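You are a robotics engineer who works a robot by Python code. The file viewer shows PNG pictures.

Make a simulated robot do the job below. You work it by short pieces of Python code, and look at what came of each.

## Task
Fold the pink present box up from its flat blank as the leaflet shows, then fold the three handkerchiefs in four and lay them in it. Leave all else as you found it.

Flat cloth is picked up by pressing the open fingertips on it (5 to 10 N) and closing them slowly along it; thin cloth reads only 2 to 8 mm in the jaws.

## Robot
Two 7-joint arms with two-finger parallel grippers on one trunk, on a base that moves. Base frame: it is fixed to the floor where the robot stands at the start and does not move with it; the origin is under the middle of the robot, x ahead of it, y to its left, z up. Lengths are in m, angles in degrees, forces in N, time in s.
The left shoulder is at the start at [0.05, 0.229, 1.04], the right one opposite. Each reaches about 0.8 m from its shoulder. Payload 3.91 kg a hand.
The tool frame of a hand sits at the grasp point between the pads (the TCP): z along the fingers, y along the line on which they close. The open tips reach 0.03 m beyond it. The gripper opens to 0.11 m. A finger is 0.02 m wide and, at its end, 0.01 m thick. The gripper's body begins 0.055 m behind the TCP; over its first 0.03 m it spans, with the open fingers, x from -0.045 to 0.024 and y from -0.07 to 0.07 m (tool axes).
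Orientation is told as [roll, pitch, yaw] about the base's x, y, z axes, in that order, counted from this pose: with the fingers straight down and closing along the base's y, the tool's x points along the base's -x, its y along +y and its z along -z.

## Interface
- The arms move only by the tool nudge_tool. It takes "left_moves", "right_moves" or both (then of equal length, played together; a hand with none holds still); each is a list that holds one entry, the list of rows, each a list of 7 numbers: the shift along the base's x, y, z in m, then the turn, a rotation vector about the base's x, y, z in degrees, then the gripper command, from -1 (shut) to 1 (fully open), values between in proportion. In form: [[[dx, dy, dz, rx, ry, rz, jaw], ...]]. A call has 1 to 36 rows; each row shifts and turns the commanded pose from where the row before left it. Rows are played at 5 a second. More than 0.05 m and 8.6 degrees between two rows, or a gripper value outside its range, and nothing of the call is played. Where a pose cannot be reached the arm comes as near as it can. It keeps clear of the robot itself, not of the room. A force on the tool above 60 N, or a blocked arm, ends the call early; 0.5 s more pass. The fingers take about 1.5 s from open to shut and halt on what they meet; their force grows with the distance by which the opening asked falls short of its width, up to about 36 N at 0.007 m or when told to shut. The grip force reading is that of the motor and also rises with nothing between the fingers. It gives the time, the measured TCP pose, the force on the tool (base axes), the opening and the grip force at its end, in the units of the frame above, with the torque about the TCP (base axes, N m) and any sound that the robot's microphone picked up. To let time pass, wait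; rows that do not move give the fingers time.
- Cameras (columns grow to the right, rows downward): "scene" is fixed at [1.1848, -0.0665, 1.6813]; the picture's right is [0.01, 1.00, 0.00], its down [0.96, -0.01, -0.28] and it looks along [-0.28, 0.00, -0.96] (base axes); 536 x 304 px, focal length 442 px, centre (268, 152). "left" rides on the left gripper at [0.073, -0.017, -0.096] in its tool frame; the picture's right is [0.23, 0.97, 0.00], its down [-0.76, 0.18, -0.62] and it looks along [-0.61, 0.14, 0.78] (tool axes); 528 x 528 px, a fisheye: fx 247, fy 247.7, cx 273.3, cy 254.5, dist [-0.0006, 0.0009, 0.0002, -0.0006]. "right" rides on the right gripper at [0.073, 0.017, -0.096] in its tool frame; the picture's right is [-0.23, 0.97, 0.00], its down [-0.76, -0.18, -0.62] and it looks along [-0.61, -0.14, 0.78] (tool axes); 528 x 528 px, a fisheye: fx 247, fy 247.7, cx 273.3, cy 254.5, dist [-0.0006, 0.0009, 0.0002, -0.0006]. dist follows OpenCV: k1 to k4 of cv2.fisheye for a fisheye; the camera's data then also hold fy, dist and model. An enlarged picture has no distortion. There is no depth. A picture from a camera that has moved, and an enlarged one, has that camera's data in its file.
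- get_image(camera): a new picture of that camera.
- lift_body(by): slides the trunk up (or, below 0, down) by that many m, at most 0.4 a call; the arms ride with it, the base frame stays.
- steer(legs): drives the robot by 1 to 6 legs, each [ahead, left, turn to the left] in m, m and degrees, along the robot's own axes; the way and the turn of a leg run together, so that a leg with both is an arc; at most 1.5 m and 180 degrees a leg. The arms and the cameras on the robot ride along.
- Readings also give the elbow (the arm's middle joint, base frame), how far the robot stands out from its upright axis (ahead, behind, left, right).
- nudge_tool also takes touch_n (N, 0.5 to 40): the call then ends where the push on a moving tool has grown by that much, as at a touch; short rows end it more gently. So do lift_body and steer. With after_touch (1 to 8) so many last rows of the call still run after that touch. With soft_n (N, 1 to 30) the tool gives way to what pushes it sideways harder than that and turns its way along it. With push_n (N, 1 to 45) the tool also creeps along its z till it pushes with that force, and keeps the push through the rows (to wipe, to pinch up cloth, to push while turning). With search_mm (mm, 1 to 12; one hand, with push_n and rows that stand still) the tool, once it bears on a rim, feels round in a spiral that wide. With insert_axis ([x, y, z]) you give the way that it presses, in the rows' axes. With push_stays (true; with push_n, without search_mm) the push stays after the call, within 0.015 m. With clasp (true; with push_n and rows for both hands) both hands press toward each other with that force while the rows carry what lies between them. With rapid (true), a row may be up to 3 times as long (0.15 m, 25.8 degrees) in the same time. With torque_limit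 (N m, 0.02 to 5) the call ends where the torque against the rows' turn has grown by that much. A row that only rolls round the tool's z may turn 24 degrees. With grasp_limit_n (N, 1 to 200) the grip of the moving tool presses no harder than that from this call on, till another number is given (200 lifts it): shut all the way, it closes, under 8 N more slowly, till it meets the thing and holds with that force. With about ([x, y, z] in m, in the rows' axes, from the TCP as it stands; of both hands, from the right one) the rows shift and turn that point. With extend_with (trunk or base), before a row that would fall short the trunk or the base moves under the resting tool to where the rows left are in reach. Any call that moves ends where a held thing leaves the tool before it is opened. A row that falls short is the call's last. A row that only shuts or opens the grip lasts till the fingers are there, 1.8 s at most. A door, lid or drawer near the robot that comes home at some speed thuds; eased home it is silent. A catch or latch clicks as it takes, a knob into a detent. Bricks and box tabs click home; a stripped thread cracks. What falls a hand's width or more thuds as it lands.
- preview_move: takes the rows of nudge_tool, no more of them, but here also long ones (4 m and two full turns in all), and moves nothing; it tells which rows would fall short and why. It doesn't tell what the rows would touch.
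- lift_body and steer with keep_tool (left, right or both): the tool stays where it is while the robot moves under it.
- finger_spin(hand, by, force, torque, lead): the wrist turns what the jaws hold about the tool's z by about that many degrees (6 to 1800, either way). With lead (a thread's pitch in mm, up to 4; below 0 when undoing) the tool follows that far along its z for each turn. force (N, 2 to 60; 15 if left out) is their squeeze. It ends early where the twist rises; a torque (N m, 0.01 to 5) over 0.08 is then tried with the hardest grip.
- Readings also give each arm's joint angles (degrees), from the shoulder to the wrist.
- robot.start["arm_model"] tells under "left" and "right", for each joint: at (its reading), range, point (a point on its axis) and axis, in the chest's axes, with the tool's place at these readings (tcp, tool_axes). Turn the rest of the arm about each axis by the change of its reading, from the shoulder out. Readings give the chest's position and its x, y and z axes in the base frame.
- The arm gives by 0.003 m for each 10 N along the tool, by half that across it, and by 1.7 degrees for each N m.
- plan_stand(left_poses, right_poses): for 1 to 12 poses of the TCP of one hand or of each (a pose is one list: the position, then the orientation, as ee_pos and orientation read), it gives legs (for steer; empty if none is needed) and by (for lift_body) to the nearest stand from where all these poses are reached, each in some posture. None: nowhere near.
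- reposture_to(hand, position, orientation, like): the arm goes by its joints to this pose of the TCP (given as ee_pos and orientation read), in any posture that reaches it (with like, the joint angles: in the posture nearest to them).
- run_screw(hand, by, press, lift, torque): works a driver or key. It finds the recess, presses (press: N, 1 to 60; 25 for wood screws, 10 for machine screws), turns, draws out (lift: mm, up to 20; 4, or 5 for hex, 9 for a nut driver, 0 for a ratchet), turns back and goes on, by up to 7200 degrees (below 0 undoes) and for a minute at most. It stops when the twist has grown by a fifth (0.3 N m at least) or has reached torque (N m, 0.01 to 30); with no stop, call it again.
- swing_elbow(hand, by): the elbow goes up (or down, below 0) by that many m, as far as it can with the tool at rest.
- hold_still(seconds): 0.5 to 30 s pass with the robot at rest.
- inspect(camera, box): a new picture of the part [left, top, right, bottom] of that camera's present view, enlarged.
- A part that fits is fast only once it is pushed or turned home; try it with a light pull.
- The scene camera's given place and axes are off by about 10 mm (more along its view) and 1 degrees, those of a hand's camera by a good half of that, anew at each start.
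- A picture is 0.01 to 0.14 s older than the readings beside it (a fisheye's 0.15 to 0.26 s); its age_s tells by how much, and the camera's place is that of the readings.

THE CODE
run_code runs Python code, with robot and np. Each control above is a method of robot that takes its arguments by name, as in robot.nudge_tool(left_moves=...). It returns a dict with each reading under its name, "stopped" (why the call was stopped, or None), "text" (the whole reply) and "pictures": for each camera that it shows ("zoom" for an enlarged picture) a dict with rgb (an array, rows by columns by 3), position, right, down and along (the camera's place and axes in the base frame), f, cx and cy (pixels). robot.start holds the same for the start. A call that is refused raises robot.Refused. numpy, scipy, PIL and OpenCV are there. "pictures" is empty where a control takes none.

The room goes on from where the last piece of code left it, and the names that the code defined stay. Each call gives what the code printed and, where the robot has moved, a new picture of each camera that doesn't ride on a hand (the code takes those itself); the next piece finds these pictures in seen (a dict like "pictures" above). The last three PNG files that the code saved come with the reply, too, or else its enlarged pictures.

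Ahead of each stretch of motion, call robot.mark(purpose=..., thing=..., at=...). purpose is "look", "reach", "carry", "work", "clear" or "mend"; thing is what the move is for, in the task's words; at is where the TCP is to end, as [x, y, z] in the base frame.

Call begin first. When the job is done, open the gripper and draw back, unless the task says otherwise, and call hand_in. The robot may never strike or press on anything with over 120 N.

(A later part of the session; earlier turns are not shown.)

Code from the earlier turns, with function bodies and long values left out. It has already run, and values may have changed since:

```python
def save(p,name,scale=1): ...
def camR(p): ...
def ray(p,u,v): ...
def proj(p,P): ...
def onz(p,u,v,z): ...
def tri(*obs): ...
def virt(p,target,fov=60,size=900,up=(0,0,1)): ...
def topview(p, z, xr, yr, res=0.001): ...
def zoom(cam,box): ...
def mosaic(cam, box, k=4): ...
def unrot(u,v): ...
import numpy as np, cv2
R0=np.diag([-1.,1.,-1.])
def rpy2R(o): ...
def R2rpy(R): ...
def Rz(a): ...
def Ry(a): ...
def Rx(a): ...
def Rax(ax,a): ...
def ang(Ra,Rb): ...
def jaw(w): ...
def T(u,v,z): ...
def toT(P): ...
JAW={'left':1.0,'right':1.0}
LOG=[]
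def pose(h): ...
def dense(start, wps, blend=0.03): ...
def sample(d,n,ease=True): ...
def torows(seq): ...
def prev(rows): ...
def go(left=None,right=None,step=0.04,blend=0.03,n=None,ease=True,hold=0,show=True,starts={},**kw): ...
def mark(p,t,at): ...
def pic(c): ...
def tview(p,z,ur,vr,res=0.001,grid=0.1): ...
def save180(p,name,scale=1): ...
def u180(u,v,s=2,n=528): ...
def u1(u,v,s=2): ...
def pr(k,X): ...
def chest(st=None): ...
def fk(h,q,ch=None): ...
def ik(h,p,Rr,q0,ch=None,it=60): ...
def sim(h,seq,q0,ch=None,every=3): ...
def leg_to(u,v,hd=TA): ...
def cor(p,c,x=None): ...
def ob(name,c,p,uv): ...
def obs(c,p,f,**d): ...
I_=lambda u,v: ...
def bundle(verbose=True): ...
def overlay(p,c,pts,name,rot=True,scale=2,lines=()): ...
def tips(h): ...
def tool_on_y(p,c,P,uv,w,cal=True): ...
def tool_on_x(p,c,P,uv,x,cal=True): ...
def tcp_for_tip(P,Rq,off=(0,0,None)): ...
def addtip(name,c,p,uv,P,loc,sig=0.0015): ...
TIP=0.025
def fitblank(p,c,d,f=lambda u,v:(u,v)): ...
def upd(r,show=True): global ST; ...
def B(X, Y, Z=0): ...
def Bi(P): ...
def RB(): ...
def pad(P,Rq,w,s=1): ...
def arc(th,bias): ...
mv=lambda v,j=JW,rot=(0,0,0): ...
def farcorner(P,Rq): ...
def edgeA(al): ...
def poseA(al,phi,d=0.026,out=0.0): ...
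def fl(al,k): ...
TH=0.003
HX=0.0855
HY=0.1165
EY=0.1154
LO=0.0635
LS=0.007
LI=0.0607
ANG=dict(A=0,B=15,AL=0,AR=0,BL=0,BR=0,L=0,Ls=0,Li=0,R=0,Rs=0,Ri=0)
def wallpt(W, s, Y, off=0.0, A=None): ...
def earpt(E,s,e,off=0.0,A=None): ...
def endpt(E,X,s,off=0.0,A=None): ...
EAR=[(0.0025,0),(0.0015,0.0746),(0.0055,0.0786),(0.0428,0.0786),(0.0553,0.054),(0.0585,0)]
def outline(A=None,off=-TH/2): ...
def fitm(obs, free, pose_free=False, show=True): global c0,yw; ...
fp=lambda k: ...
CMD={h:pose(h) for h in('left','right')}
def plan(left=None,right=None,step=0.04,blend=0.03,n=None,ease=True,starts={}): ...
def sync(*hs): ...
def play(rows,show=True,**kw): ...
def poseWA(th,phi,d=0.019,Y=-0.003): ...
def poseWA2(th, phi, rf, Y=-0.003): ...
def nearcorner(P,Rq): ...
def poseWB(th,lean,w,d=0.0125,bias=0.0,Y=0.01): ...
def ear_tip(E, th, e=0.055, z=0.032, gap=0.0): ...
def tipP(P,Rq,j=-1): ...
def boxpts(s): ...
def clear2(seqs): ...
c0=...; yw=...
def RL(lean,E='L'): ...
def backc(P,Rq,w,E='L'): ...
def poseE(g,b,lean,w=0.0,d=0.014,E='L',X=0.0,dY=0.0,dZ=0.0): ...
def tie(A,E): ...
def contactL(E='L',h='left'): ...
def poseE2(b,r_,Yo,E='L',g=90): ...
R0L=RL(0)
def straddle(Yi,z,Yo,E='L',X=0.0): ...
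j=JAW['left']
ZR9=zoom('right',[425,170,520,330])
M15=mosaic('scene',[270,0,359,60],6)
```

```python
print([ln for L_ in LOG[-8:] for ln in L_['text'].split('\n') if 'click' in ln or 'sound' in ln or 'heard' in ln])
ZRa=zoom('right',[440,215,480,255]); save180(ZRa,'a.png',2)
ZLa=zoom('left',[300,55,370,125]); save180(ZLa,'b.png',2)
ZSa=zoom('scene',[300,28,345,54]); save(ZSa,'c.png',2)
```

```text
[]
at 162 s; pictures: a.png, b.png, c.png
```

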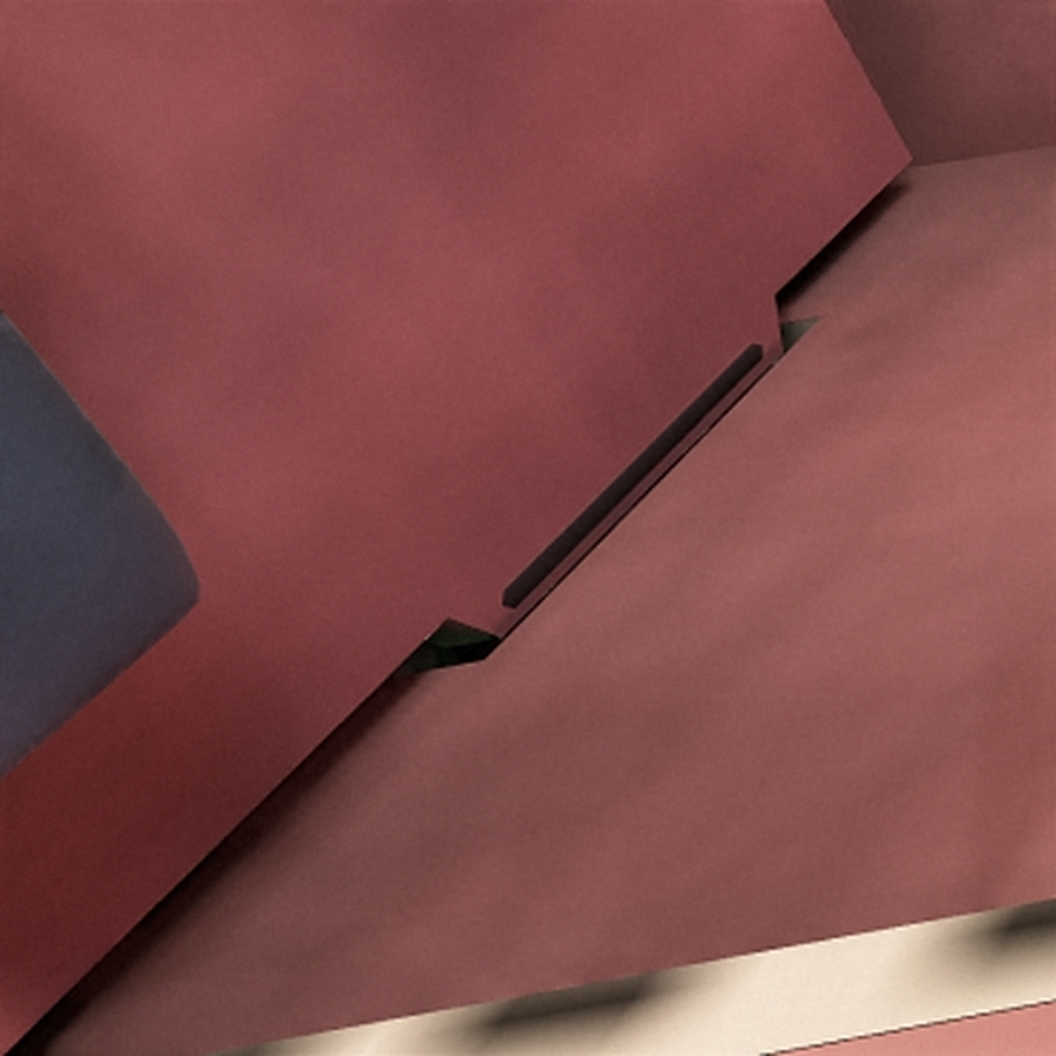

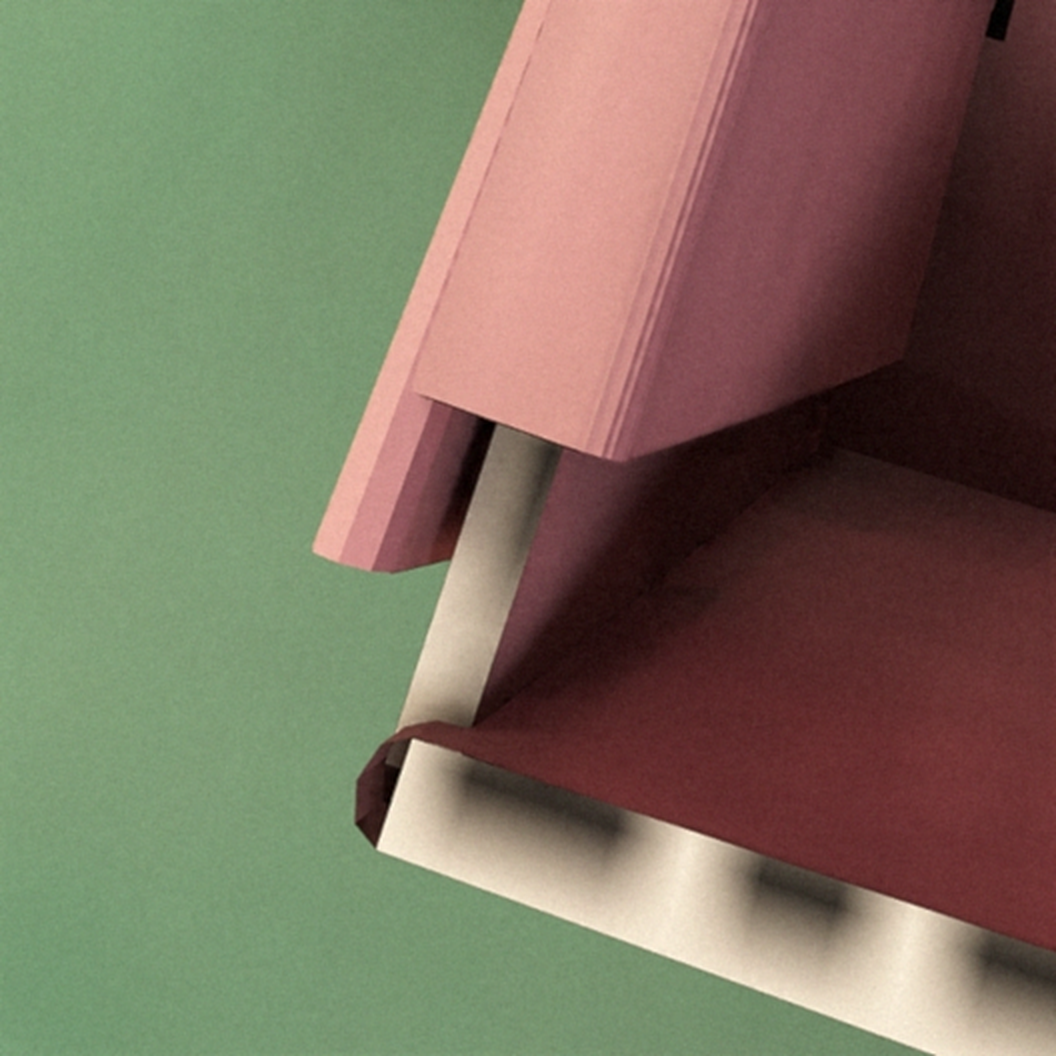

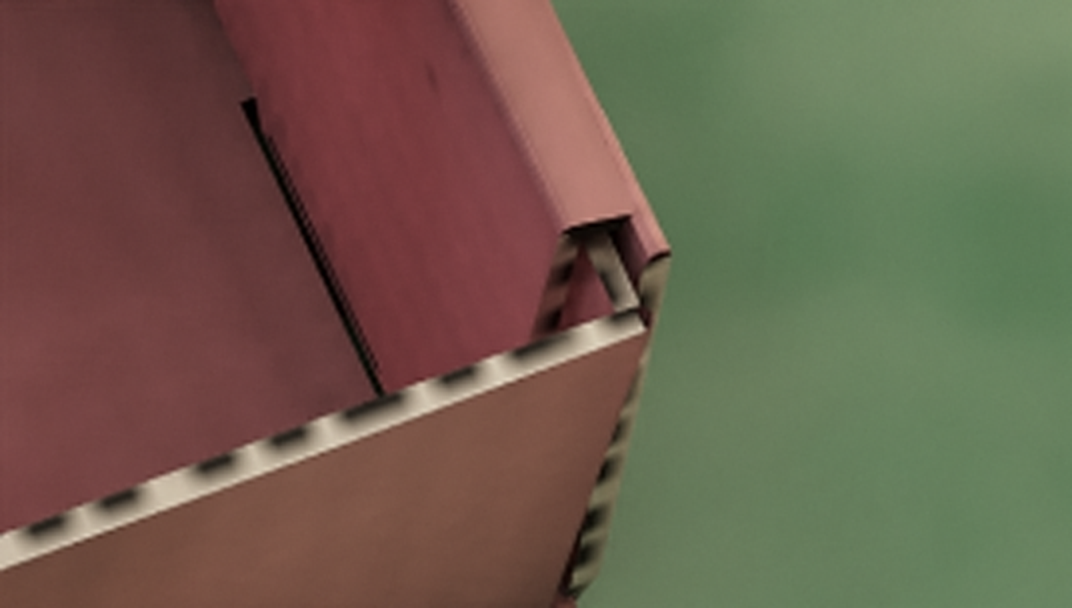

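```python
r=play({'left':[mv([0,0,0.003],-1),mv([0,0,0.002],jaw(0.019)),mv([0,0,0],jaw(0.019))]})
ZRa=zoom('right',[440,215,480,255]); save180(ZRa,'a.png',2)
ZR9=zoom('right',[425,170,520,330]); save180(ZR9,'c.png',2)
```

```text
t 162.9 stopped: None
  left T [ 0.6146 -0.2126  0.851 ] ori [-0.2, 0.2, 21.0] F [-0.1 -0.1  0.1] M [ 0.02 -0.02  0.  ] w 0.0193 g 0.1 q [  93   32 -123   96   90  -58   64]
  right T [ 0.5816 -0.3823  0.8377] ori [0.6, -20.2, 21.0] F [-1.2 -1.6 14.5] M [ 0.12 -0.03  0.03] w 0.0697 g 0.0 q [  87   11 -121  102 -123   63  -75]
  cmd-meas mm {'left': [0.0, 0.8, 0.5], 'right': [0.8, -1.6, -6.7]}
at 163 s; pictures: scene, a.png, c.png
```

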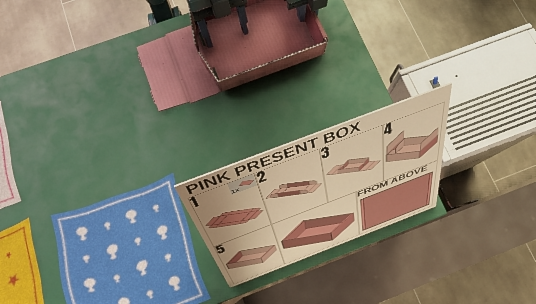

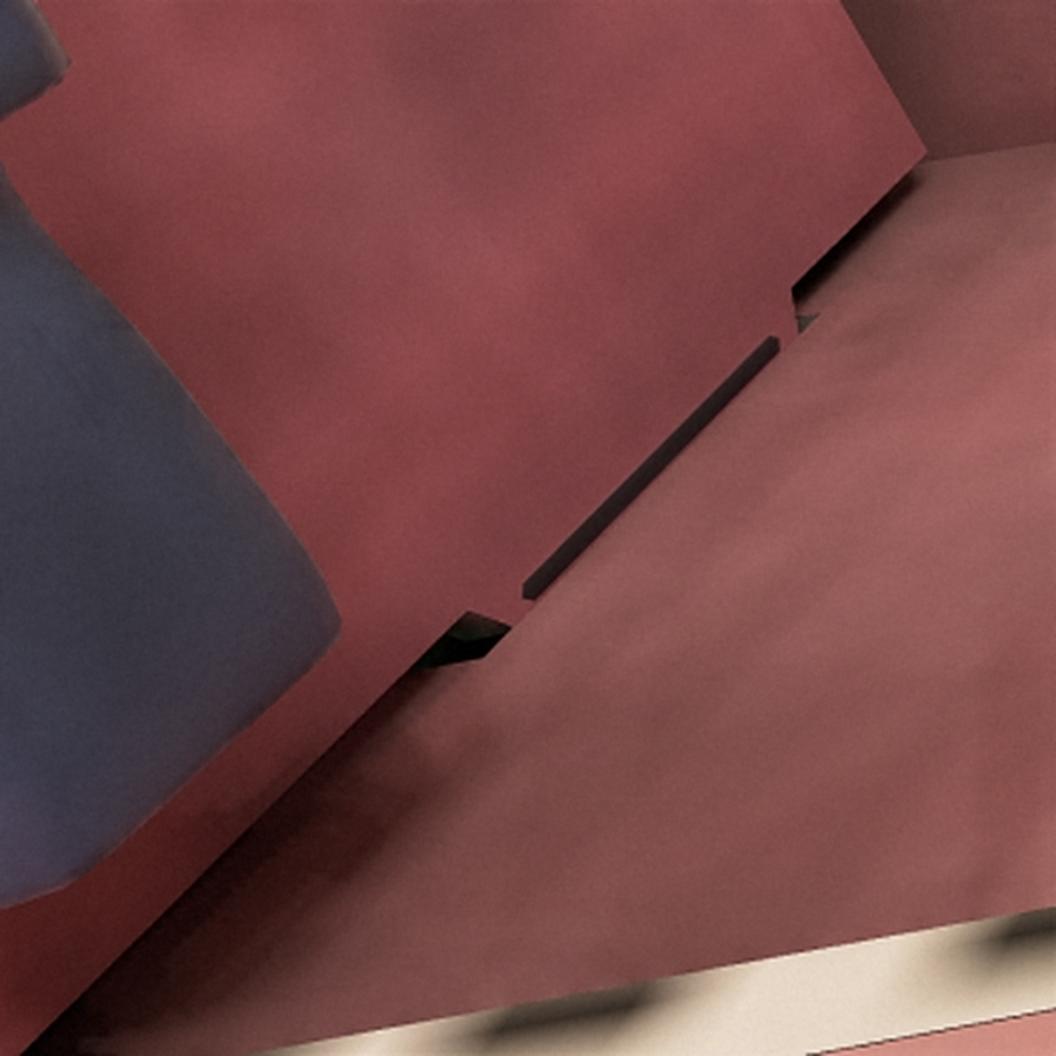

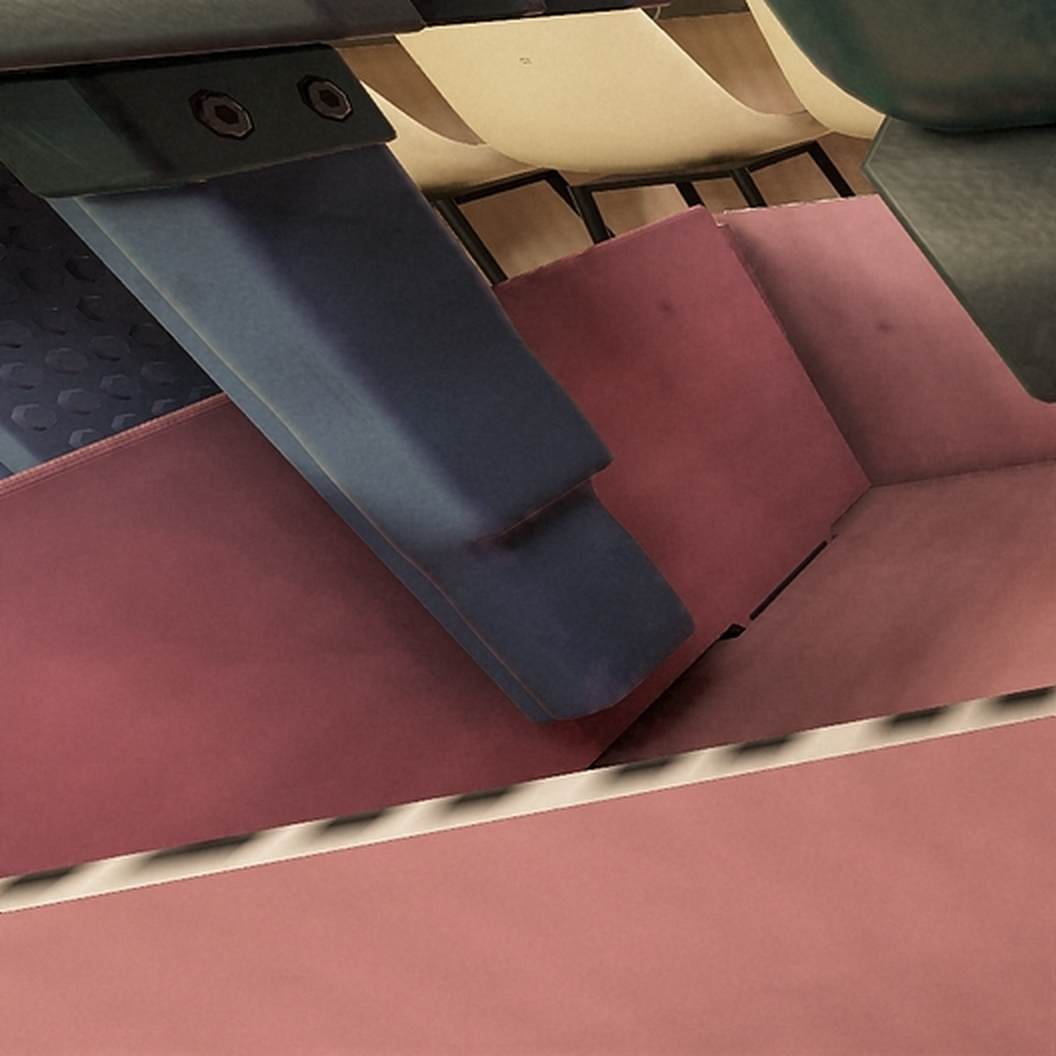

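```python
wl=[(B(0,0.1112,0.074+TIP),R0L,jaw(0.02)),(B(0,0.109,0.078+TIP),R0L,jaw(0.012))]
mark('reach','pink box: top of the left end wall',B(0,0.108,0.07+TIP))
r=go(left=wl,step=0.02,blend=0.004,show=False,grasp_limit_n=200)
r=play({'left':[mv([0,-0.001,0.0],-1),mv([0,0,-0.003],-1)]},show=False)
mark('work','pink box: left tabs into their slots',B(0,0.108,0.066+TIP))
r=play({'left':[mv([0,0,-0.0025],-1)]*6+[mv([0,0,0],-1)]*2})
print(Bi(pose('left')[0])*1000)
ZRa=zoom('right',[440,215,480,255]); save180(ZRa,'a.png',2)
ZR9=zoom('right',[425,170,520,330]); save180(ZR9,'c.png',2)
```

```text
t 167.0 stopped: None
  > heard: click, click
  left T [ 0.6144 -0.2176  0.898 ] ori [-0.2, -0.2, 21.0] F [-4.6  0.2 12.5] M [ 0.06 -0.02  0.03] w 0.0 g 25.6 q [  98   34 -121  100   92  -62   64]
  right T [ 0.5816 -0.3823  0.8377] ori [0.6, -20.3, 21.0] F [-0.2 -0.9 14.3] M [ 0.11 -0.06  0.01] w 0.0697 g 0.2 q [  87   10 -121  102 -124   63  -75]
  cmd-meas mm {'left': [0.3, 2.2, -5.5], 'right': [0.8, -1.6, -6.7]}
[ -0.3205 105.7943  90.5   ]
at 167 s; pictures: scene, a.png, c.png
```

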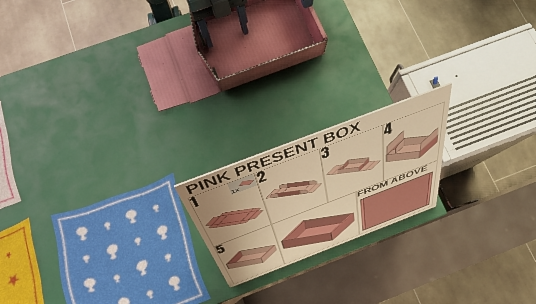

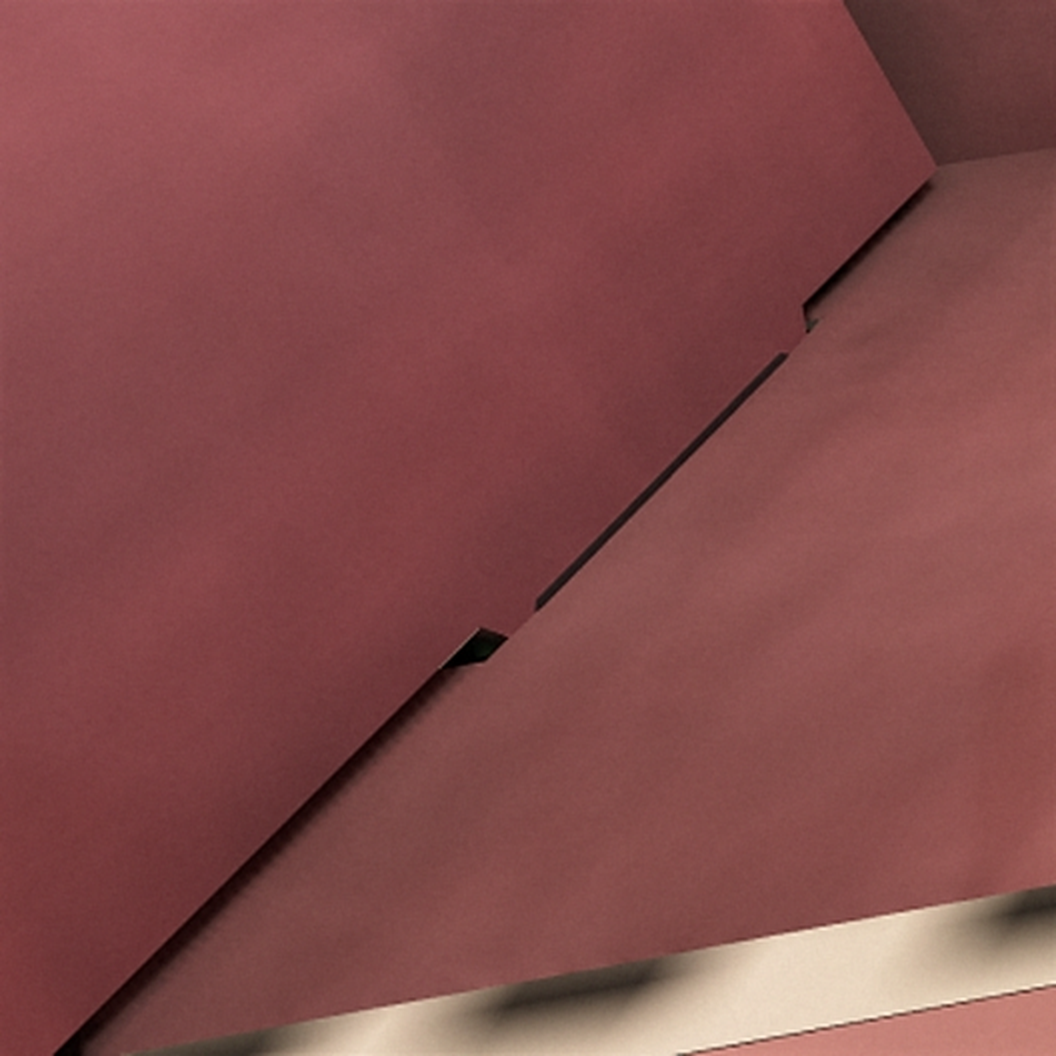

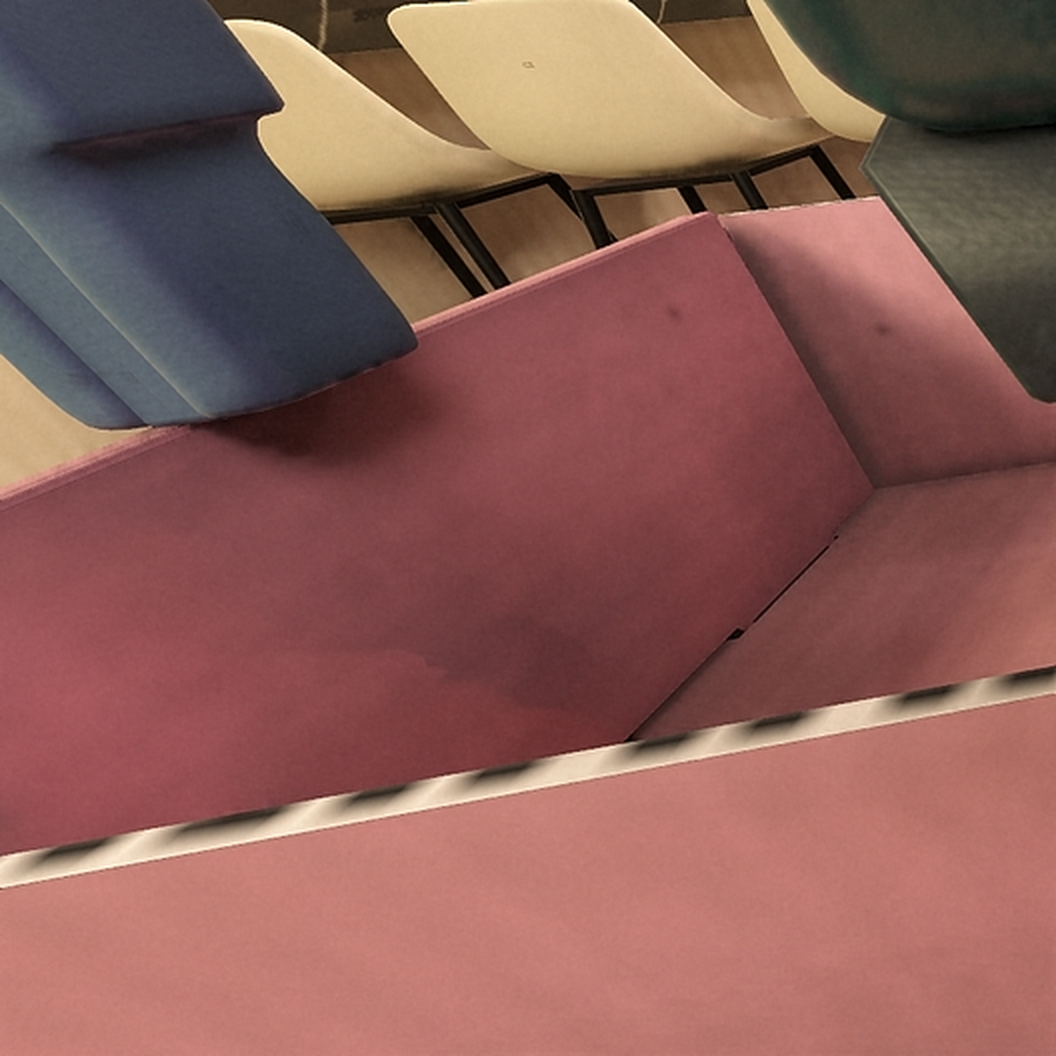

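```python
r=play({'left':[mv([0,0,-0.003],-1),mv([0,0,0],-1)]})
ANG.update(L=90,Ls=90,Li=90,AL=90,BL=90,A=88,B=88)
gl=B(0,0.1112,0.022+TIP)
mark('reach','pink box: left end wall (to hold the box)',gl)
r=play({'left':[mv([0,0,0.008],-1),mv([0,0.002,0.007],jaw(0.012)),mv([0,0.001,0.001],jaw(0.026))]},show=False)
ZRa=zoom('right',[440,215,480,255]); save180(ZRa,'a.png',2)
R30r=RL(30,'R'); sR=backc(B(0,-0.2477-0.014,0.014),R30r,0,'R')
pr_=CMD['right'][0]
wr=[(pr_+RB()@np.array([0.01,0.002,0.05]),None,jaw(0.05)),(pr_+RB()@np.array([0.025,-0.01,0.092]),RB()@Ry(-14)@R0,jaw(0.03)),(B(0,-0.17,0.115),RB()@Rx(12)@Ry(-6)@R0,-1),(sR+np.array([0,0,0.03]),R30r,-1),(sR,R30r,-1)]
wl=[(gl+np.array([0,0,0.04]),R0L,jaw(0.03)),(gl,R0L,jaw(0.026))]
rows,seqs=plan(left=wl,right=wr,step=0.028,blend=0.015); n=len(rows['left']); t=prev(rows); print(n,t,(clear2(seqs)*1000).round())
for b in seqs['right']: print((Bi(b[0]+TIP*b[1][:,2])*1000).round(0),round((b[2]+1)*55),end=' ')
print([round((b[2]+1)*55) for b in seqs['left']])
```

```text
t 168.0 stopped: None
  left T [ 0.6143 -0.2178  0.8979] ori [-0.3, -0.4, 20.9] F [-4.7 -0.1 18. ] M [ 0.05 -0.02  0.02] w 0.0 g 25.4 q [  98   34 -121  100   92  -62   64]
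  right T [ 0.5815 -0.3823  0.8377] ori [0.6, -20.4, 21.0] F [ 0.1 -0.3 13.8] M [ 0.08 -0.08 -0.01] w 0.0697 g 0.2 q [  87   10 -121  102 -124   63  -75]
  cmd-meas mm {'left': [0.4, 2.5, -8.4], 'right': [0.9, -1.6, -6.7]}
15 every row is in reach [ 38.  32.  25.  23.  29.  47.  75. 105. 135. 164. 193. 222. 252. 280. 281. 281.]
[-26. -60.   0.] 70 [-24. -60.   9.] 66 [-20. -59.  29.] 58 [-14. -59.  54.] 48 [ -7. -66.  78.] 36 [ -2. -82.  91.] 26 [  -1. -107.   91.] 18 [   1. -132.   91.] 10 [   2. -157.   91.] 2 [   2. -181.   83.] 0 [   2. -203.   72.] 0 [   1. -225.   61.] 0 [   1. -248.   50.] 0 [   0. -269.   38.] 0 [   0. -270.   19.] 0 [   0. -270.    9.] 0 [26, 26, 28, 29, 30, 30, 29, 29, 28, 28, 28, 27, 27, 26, 26, 26]
at 169 s; pictures: scene, a.png
```

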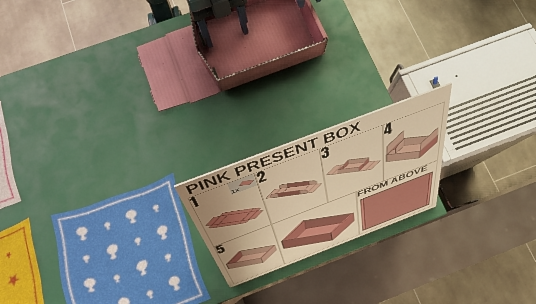

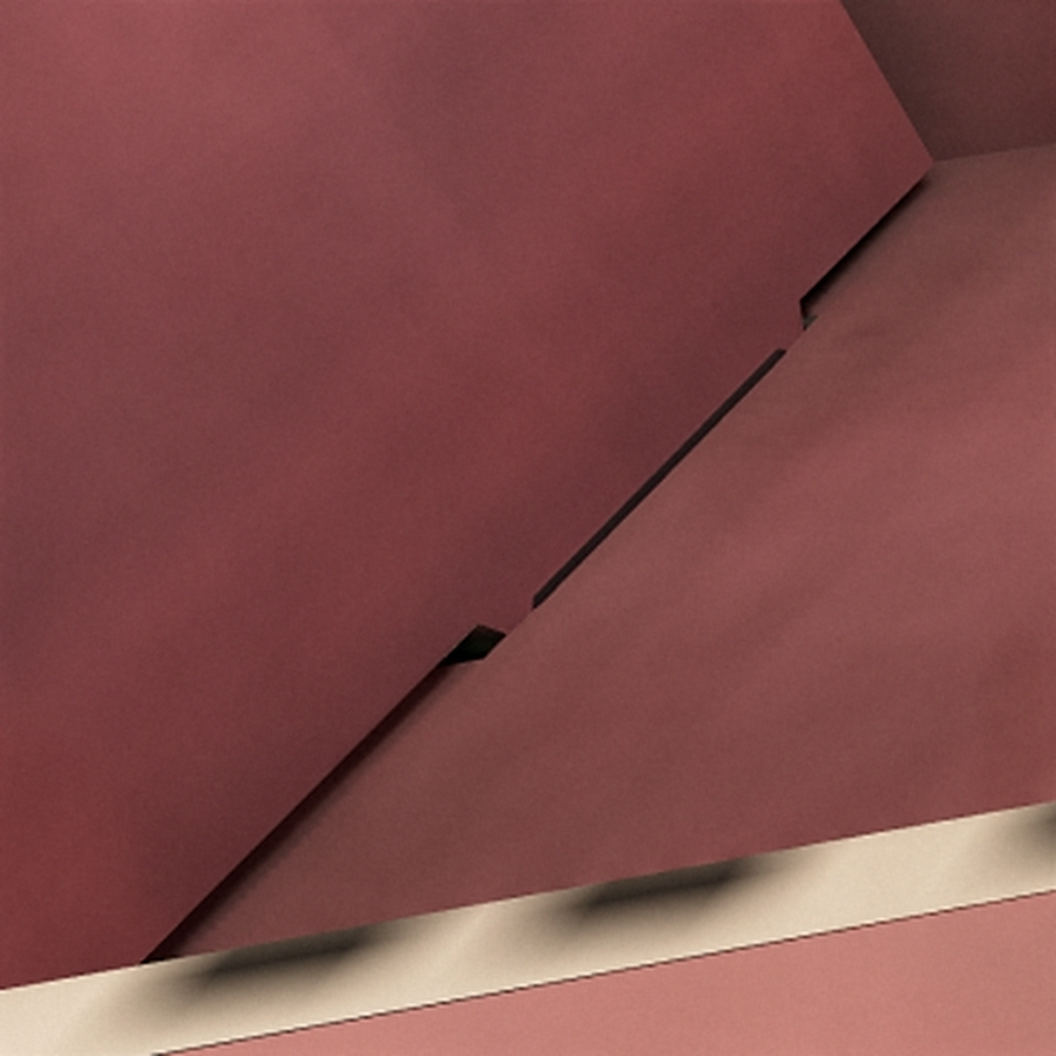

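```python
mark('reach','pink box: left end wall and right end flap',sR)
r=play(rows,show=False)
r=play({'left':[mv([0,0,0],-1)]},grasp_limit_n=20)
GL=CMD['left']; piv=B(0,0.1165,0)
def tilt(a,dz=0): Rt=Rax(RB()[:,0],-a); return (piv+Rt@(GL[0]-piv)+np.array([0,0,dz]),Rt@GL[1],-1)
mark('work','pink box: tip it to lift the right flap',tilt(4.5)[0])
r=go(left=[tilt(4.5,0.001)],n=3)
r7=pic('right'); save180(r7,'b.png',2)
M16=mosaic('scene',[110,0,370,130],5); save(M16,'a.png')
```

```text
t 174.2 stopped: None
  left T [ 0.6149 -0.2136  0.8536] ori [-0.5, 0.0, 20.9] F [ 0.  -0.2 -0.1] M [0.08 0.   0.02] w 0.009 g 20.5 q [  94   33 -124   97   90  -58   64]
  right T [ 0.6183 -0.6052  0.8374] ori [30.0, -0.1, 20.9] F [ 0.2 -0.1  0.2] M [-0.    0.02  0.01] w 0.0 g 27.6 q [  76   56 -106   90  -67   48 -161]
  cmd-meas mm {'left': [-0.2, 1.4, 0.9], 'right': [0.7, -0.5, 1.0]}
t 175.1 stopped: None
  left T [ 0.6148 -0.2097  0.8548] ori [-4.9, -0.2, 20.9] F [ 0.2 -0.2 -0.1] M [0.11 0.01 0.  ] w 0.009 g 20.8 q [  93   36 -122   98   91  -55   61]
  right T [ 0.6184 -0.6051  0.8375] ori [30.0, -0.1, 20.9] F [0.4 0.2 0.6] M [-0.04  0.05  0.03] w 0.0 g 27.9 q [  76   56 -106   90  -67   48 -161]
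  cmd-meas mm {'left': [-0.2, 1.3, 1.0], 'right': [0.7, -0.6, 0.9]}
at 175 s; pictures: scene, b.png, a.png
```

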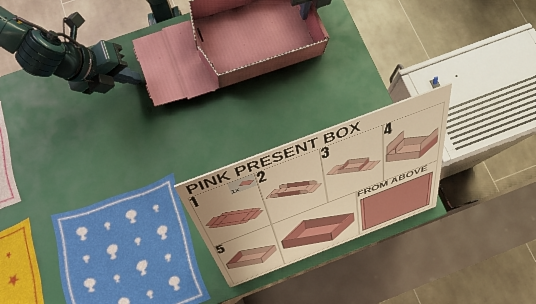

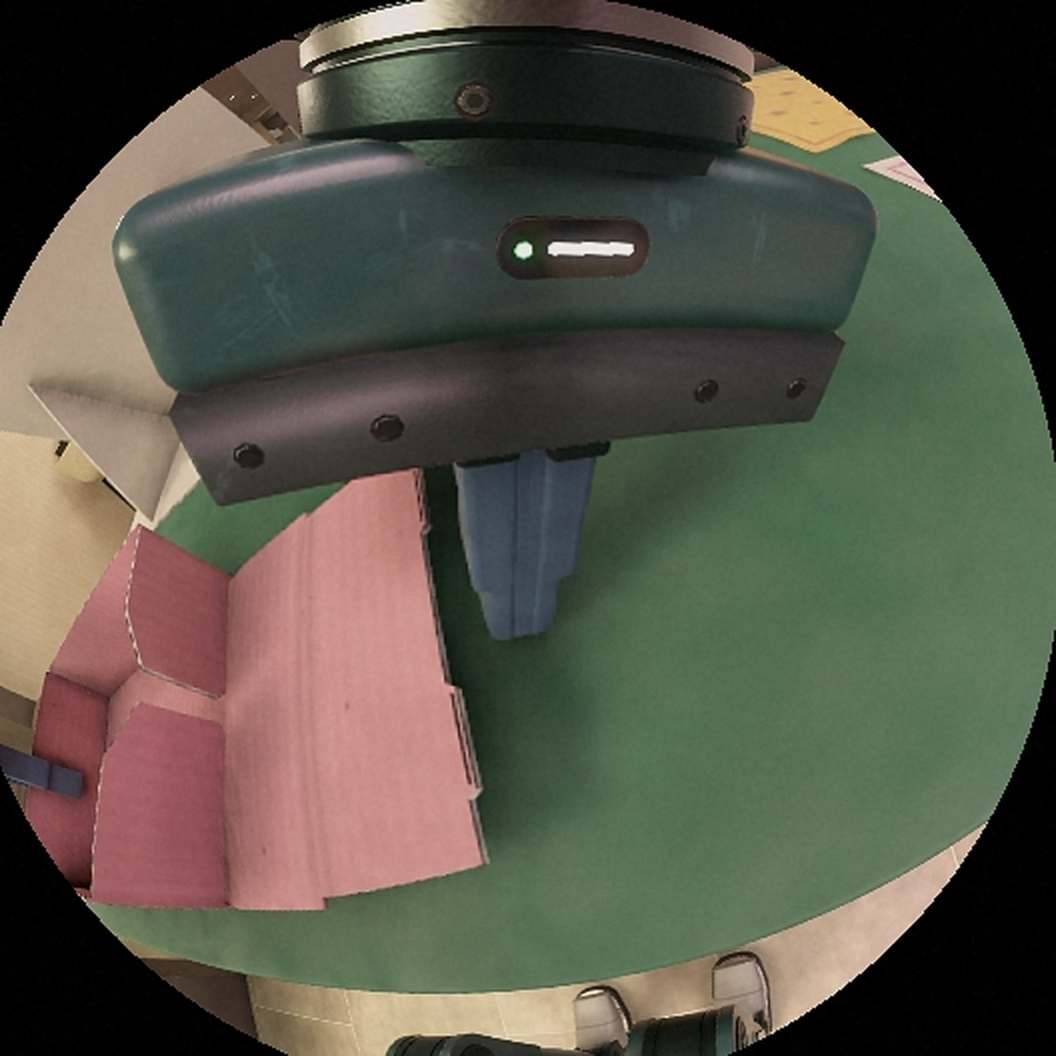

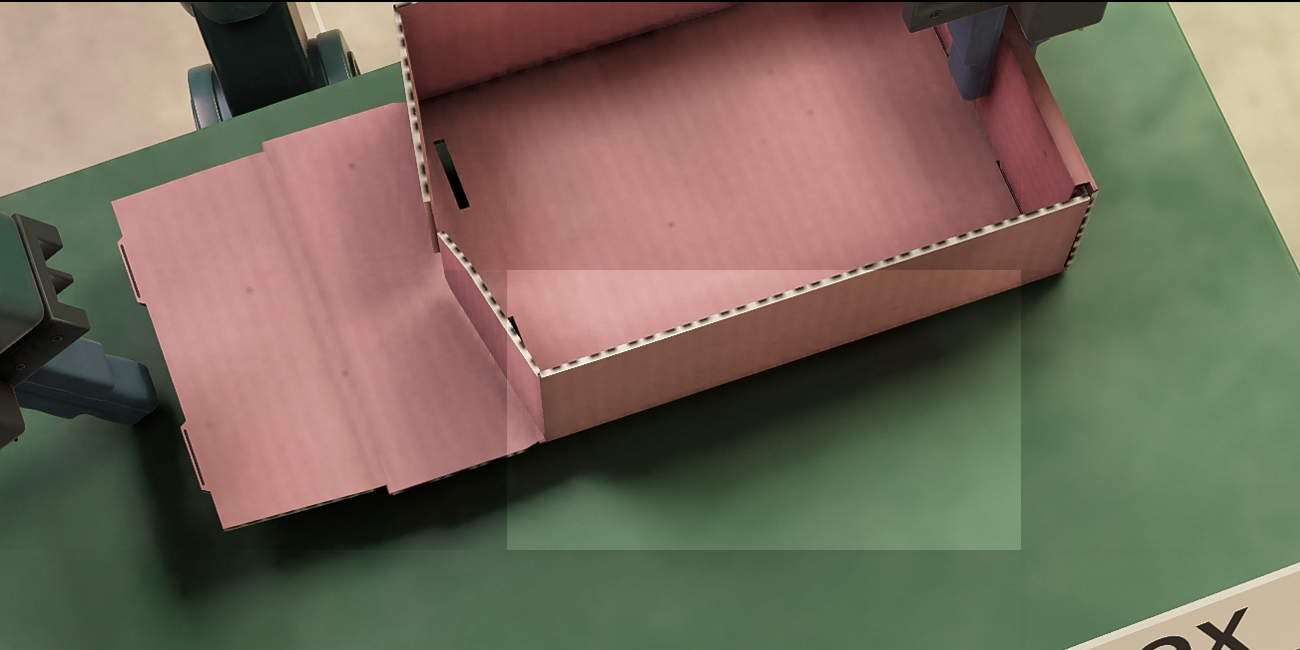

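```python
import inspect as _i
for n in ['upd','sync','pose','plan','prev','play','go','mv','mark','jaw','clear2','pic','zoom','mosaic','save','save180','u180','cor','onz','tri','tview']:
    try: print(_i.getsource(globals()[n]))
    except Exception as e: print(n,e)
print(HX,HY,EY,LO,LS,LI,TH,EAR,c0,yw)
M=mosaic('scene',[110,0,370,130],5)
pr=pic('right'); pl=pic('left')
```

```text
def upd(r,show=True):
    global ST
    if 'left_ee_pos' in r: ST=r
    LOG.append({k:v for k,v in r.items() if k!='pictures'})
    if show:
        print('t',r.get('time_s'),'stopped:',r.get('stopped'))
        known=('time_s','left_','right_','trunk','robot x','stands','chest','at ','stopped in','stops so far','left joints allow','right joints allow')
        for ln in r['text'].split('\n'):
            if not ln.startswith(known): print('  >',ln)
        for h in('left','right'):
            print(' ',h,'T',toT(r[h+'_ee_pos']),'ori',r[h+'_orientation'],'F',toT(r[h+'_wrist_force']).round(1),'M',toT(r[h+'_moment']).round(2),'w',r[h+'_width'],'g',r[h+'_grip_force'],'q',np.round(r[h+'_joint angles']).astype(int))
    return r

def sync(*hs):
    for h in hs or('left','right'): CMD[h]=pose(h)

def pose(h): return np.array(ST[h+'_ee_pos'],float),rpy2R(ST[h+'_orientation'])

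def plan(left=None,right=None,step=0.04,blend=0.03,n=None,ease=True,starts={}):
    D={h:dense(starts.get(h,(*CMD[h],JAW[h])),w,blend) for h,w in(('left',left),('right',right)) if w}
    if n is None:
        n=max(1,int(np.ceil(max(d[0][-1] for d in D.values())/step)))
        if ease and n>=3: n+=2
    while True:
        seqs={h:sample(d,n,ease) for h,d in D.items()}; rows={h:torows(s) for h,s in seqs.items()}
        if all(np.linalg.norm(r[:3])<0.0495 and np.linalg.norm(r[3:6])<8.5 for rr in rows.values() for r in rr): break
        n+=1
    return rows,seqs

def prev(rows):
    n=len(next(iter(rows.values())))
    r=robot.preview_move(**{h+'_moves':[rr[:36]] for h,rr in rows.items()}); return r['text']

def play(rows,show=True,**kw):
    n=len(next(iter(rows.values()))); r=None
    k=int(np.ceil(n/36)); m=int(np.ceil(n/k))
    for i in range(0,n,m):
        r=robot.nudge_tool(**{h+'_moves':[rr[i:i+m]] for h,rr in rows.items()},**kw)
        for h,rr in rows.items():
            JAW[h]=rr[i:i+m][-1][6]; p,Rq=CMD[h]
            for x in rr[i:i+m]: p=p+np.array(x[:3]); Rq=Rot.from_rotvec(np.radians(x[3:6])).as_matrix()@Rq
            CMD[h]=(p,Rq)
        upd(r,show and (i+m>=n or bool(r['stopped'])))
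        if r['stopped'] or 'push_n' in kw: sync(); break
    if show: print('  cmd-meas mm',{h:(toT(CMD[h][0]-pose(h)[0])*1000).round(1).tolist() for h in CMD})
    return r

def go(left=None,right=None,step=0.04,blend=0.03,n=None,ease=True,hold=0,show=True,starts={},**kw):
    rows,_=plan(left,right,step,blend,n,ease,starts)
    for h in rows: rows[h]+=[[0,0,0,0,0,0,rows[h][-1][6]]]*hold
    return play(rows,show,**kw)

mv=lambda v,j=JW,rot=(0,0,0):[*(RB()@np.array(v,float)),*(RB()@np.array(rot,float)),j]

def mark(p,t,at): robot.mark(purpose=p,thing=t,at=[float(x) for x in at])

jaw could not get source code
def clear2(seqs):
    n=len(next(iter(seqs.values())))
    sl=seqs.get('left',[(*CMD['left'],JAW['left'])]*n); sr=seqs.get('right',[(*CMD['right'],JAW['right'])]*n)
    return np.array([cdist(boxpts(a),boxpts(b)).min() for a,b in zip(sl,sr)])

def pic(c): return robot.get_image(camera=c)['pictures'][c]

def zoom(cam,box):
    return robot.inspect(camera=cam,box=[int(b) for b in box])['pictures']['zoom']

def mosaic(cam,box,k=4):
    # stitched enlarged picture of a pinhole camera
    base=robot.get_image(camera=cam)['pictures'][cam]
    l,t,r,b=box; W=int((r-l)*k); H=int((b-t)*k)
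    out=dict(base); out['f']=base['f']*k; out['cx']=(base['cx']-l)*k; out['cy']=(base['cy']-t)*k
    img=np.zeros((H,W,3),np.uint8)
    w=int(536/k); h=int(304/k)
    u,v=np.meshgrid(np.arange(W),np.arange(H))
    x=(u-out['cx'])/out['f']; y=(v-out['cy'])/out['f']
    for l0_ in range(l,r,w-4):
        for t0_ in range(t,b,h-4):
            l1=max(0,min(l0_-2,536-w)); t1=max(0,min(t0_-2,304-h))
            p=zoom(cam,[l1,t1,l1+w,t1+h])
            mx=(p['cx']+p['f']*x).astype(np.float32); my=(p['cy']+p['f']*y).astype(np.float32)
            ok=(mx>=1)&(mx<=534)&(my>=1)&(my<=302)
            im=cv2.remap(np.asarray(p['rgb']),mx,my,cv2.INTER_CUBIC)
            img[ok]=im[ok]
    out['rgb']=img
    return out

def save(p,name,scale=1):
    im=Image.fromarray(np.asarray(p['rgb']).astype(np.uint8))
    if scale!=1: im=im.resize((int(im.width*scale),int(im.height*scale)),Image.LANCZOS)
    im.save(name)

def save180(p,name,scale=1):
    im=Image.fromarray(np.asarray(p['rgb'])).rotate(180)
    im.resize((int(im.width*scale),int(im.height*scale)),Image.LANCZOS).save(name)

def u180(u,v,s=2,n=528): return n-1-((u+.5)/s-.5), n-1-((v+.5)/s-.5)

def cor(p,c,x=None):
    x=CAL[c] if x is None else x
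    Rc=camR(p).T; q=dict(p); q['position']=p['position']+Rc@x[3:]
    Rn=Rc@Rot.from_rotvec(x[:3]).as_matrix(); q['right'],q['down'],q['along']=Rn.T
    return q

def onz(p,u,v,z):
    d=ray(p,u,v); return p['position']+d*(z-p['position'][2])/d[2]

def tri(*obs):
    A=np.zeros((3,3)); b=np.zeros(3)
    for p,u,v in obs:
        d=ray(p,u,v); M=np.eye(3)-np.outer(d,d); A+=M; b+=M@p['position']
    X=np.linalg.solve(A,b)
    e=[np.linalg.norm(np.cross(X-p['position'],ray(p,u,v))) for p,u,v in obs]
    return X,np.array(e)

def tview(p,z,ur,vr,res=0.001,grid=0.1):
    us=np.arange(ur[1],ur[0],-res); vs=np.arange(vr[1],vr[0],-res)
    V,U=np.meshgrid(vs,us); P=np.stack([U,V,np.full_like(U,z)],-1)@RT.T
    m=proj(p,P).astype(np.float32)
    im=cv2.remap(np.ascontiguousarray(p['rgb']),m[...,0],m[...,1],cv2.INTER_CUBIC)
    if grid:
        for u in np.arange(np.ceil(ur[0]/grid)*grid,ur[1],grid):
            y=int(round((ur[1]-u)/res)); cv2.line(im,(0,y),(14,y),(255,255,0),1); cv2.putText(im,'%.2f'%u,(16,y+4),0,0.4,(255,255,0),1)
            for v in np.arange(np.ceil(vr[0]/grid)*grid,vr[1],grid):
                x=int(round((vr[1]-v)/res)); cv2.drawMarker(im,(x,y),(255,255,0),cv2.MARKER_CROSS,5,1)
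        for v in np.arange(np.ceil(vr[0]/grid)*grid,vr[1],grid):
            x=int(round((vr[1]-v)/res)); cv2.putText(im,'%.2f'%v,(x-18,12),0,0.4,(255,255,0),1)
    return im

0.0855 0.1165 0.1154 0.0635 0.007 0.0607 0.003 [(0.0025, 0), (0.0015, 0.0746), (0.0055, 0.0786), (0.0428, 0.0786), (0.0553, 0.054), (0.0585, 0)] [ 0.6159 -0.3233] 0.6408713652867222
at 175 s; pictures: 596_zoom.png, 597_zoom.png, 598_zoom.png
```

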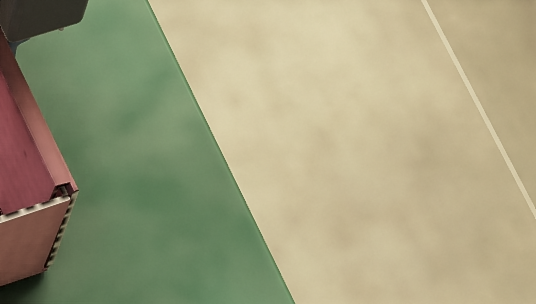

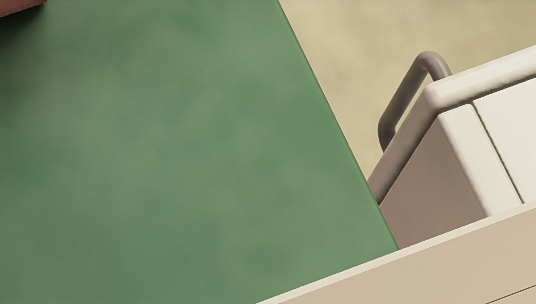

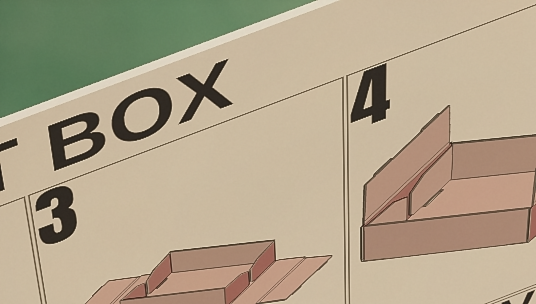

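```python
save(M,'a.png'); save180(pr,'b.png',2); save(pic('scene'),'c.png',2)
print(toT(CMD['left'][0]),toT(CMD['right'][0]),JAW, toT(GL[0]), toT(piv), Bi(GL[0]), Bi(CMD['right'][0]))
for g,b,l in [(0,0,30),(4,6,30),(10,13,30),(18,18,30),(28,23,30),(40,27,28),(52,30,25),(64,34,22),(73,38,19),(80,43,16)]:
    p=poseE(g,b,l,E='R'); print(g,b,l,Bi(p[0]).round(4))
```

```text
[ 0.6146 -0.2085  0.8558] [ 0.619  -0.6058  0.8384] {'left': -1.0, 'right': -1.0} [ 0.6146 -0.2122  0.8545] [ 0.6146 -0.2069  0.8075] [0.     0.1112 0.047 ] [ 0.     -0.2824  0.0309]
0 0 30 [ 0.     -0.2614  0.0048]
4 6 30 [ 0.     -0.2606  0.0206]
10 13 30 [ 0.     -0.2559  0.0416]
18 18 30 [-0.     -0.2468  0.0635]
28 23 30 [-0.     -0.2311  0.0868]
40 27 28 [-0.     -0.2091  0.108 ]
52 30 25 [ 0.     -0.1855  0.1227]
64 34 22 [ 0.     -0.1586  0.1316]
73 38 19 [ 0.     -0.1366  0.1339]
80 43 16 [-0.     -0.118   0.1323]
at 175 s; pictures: a.png, b.png, c.png
```

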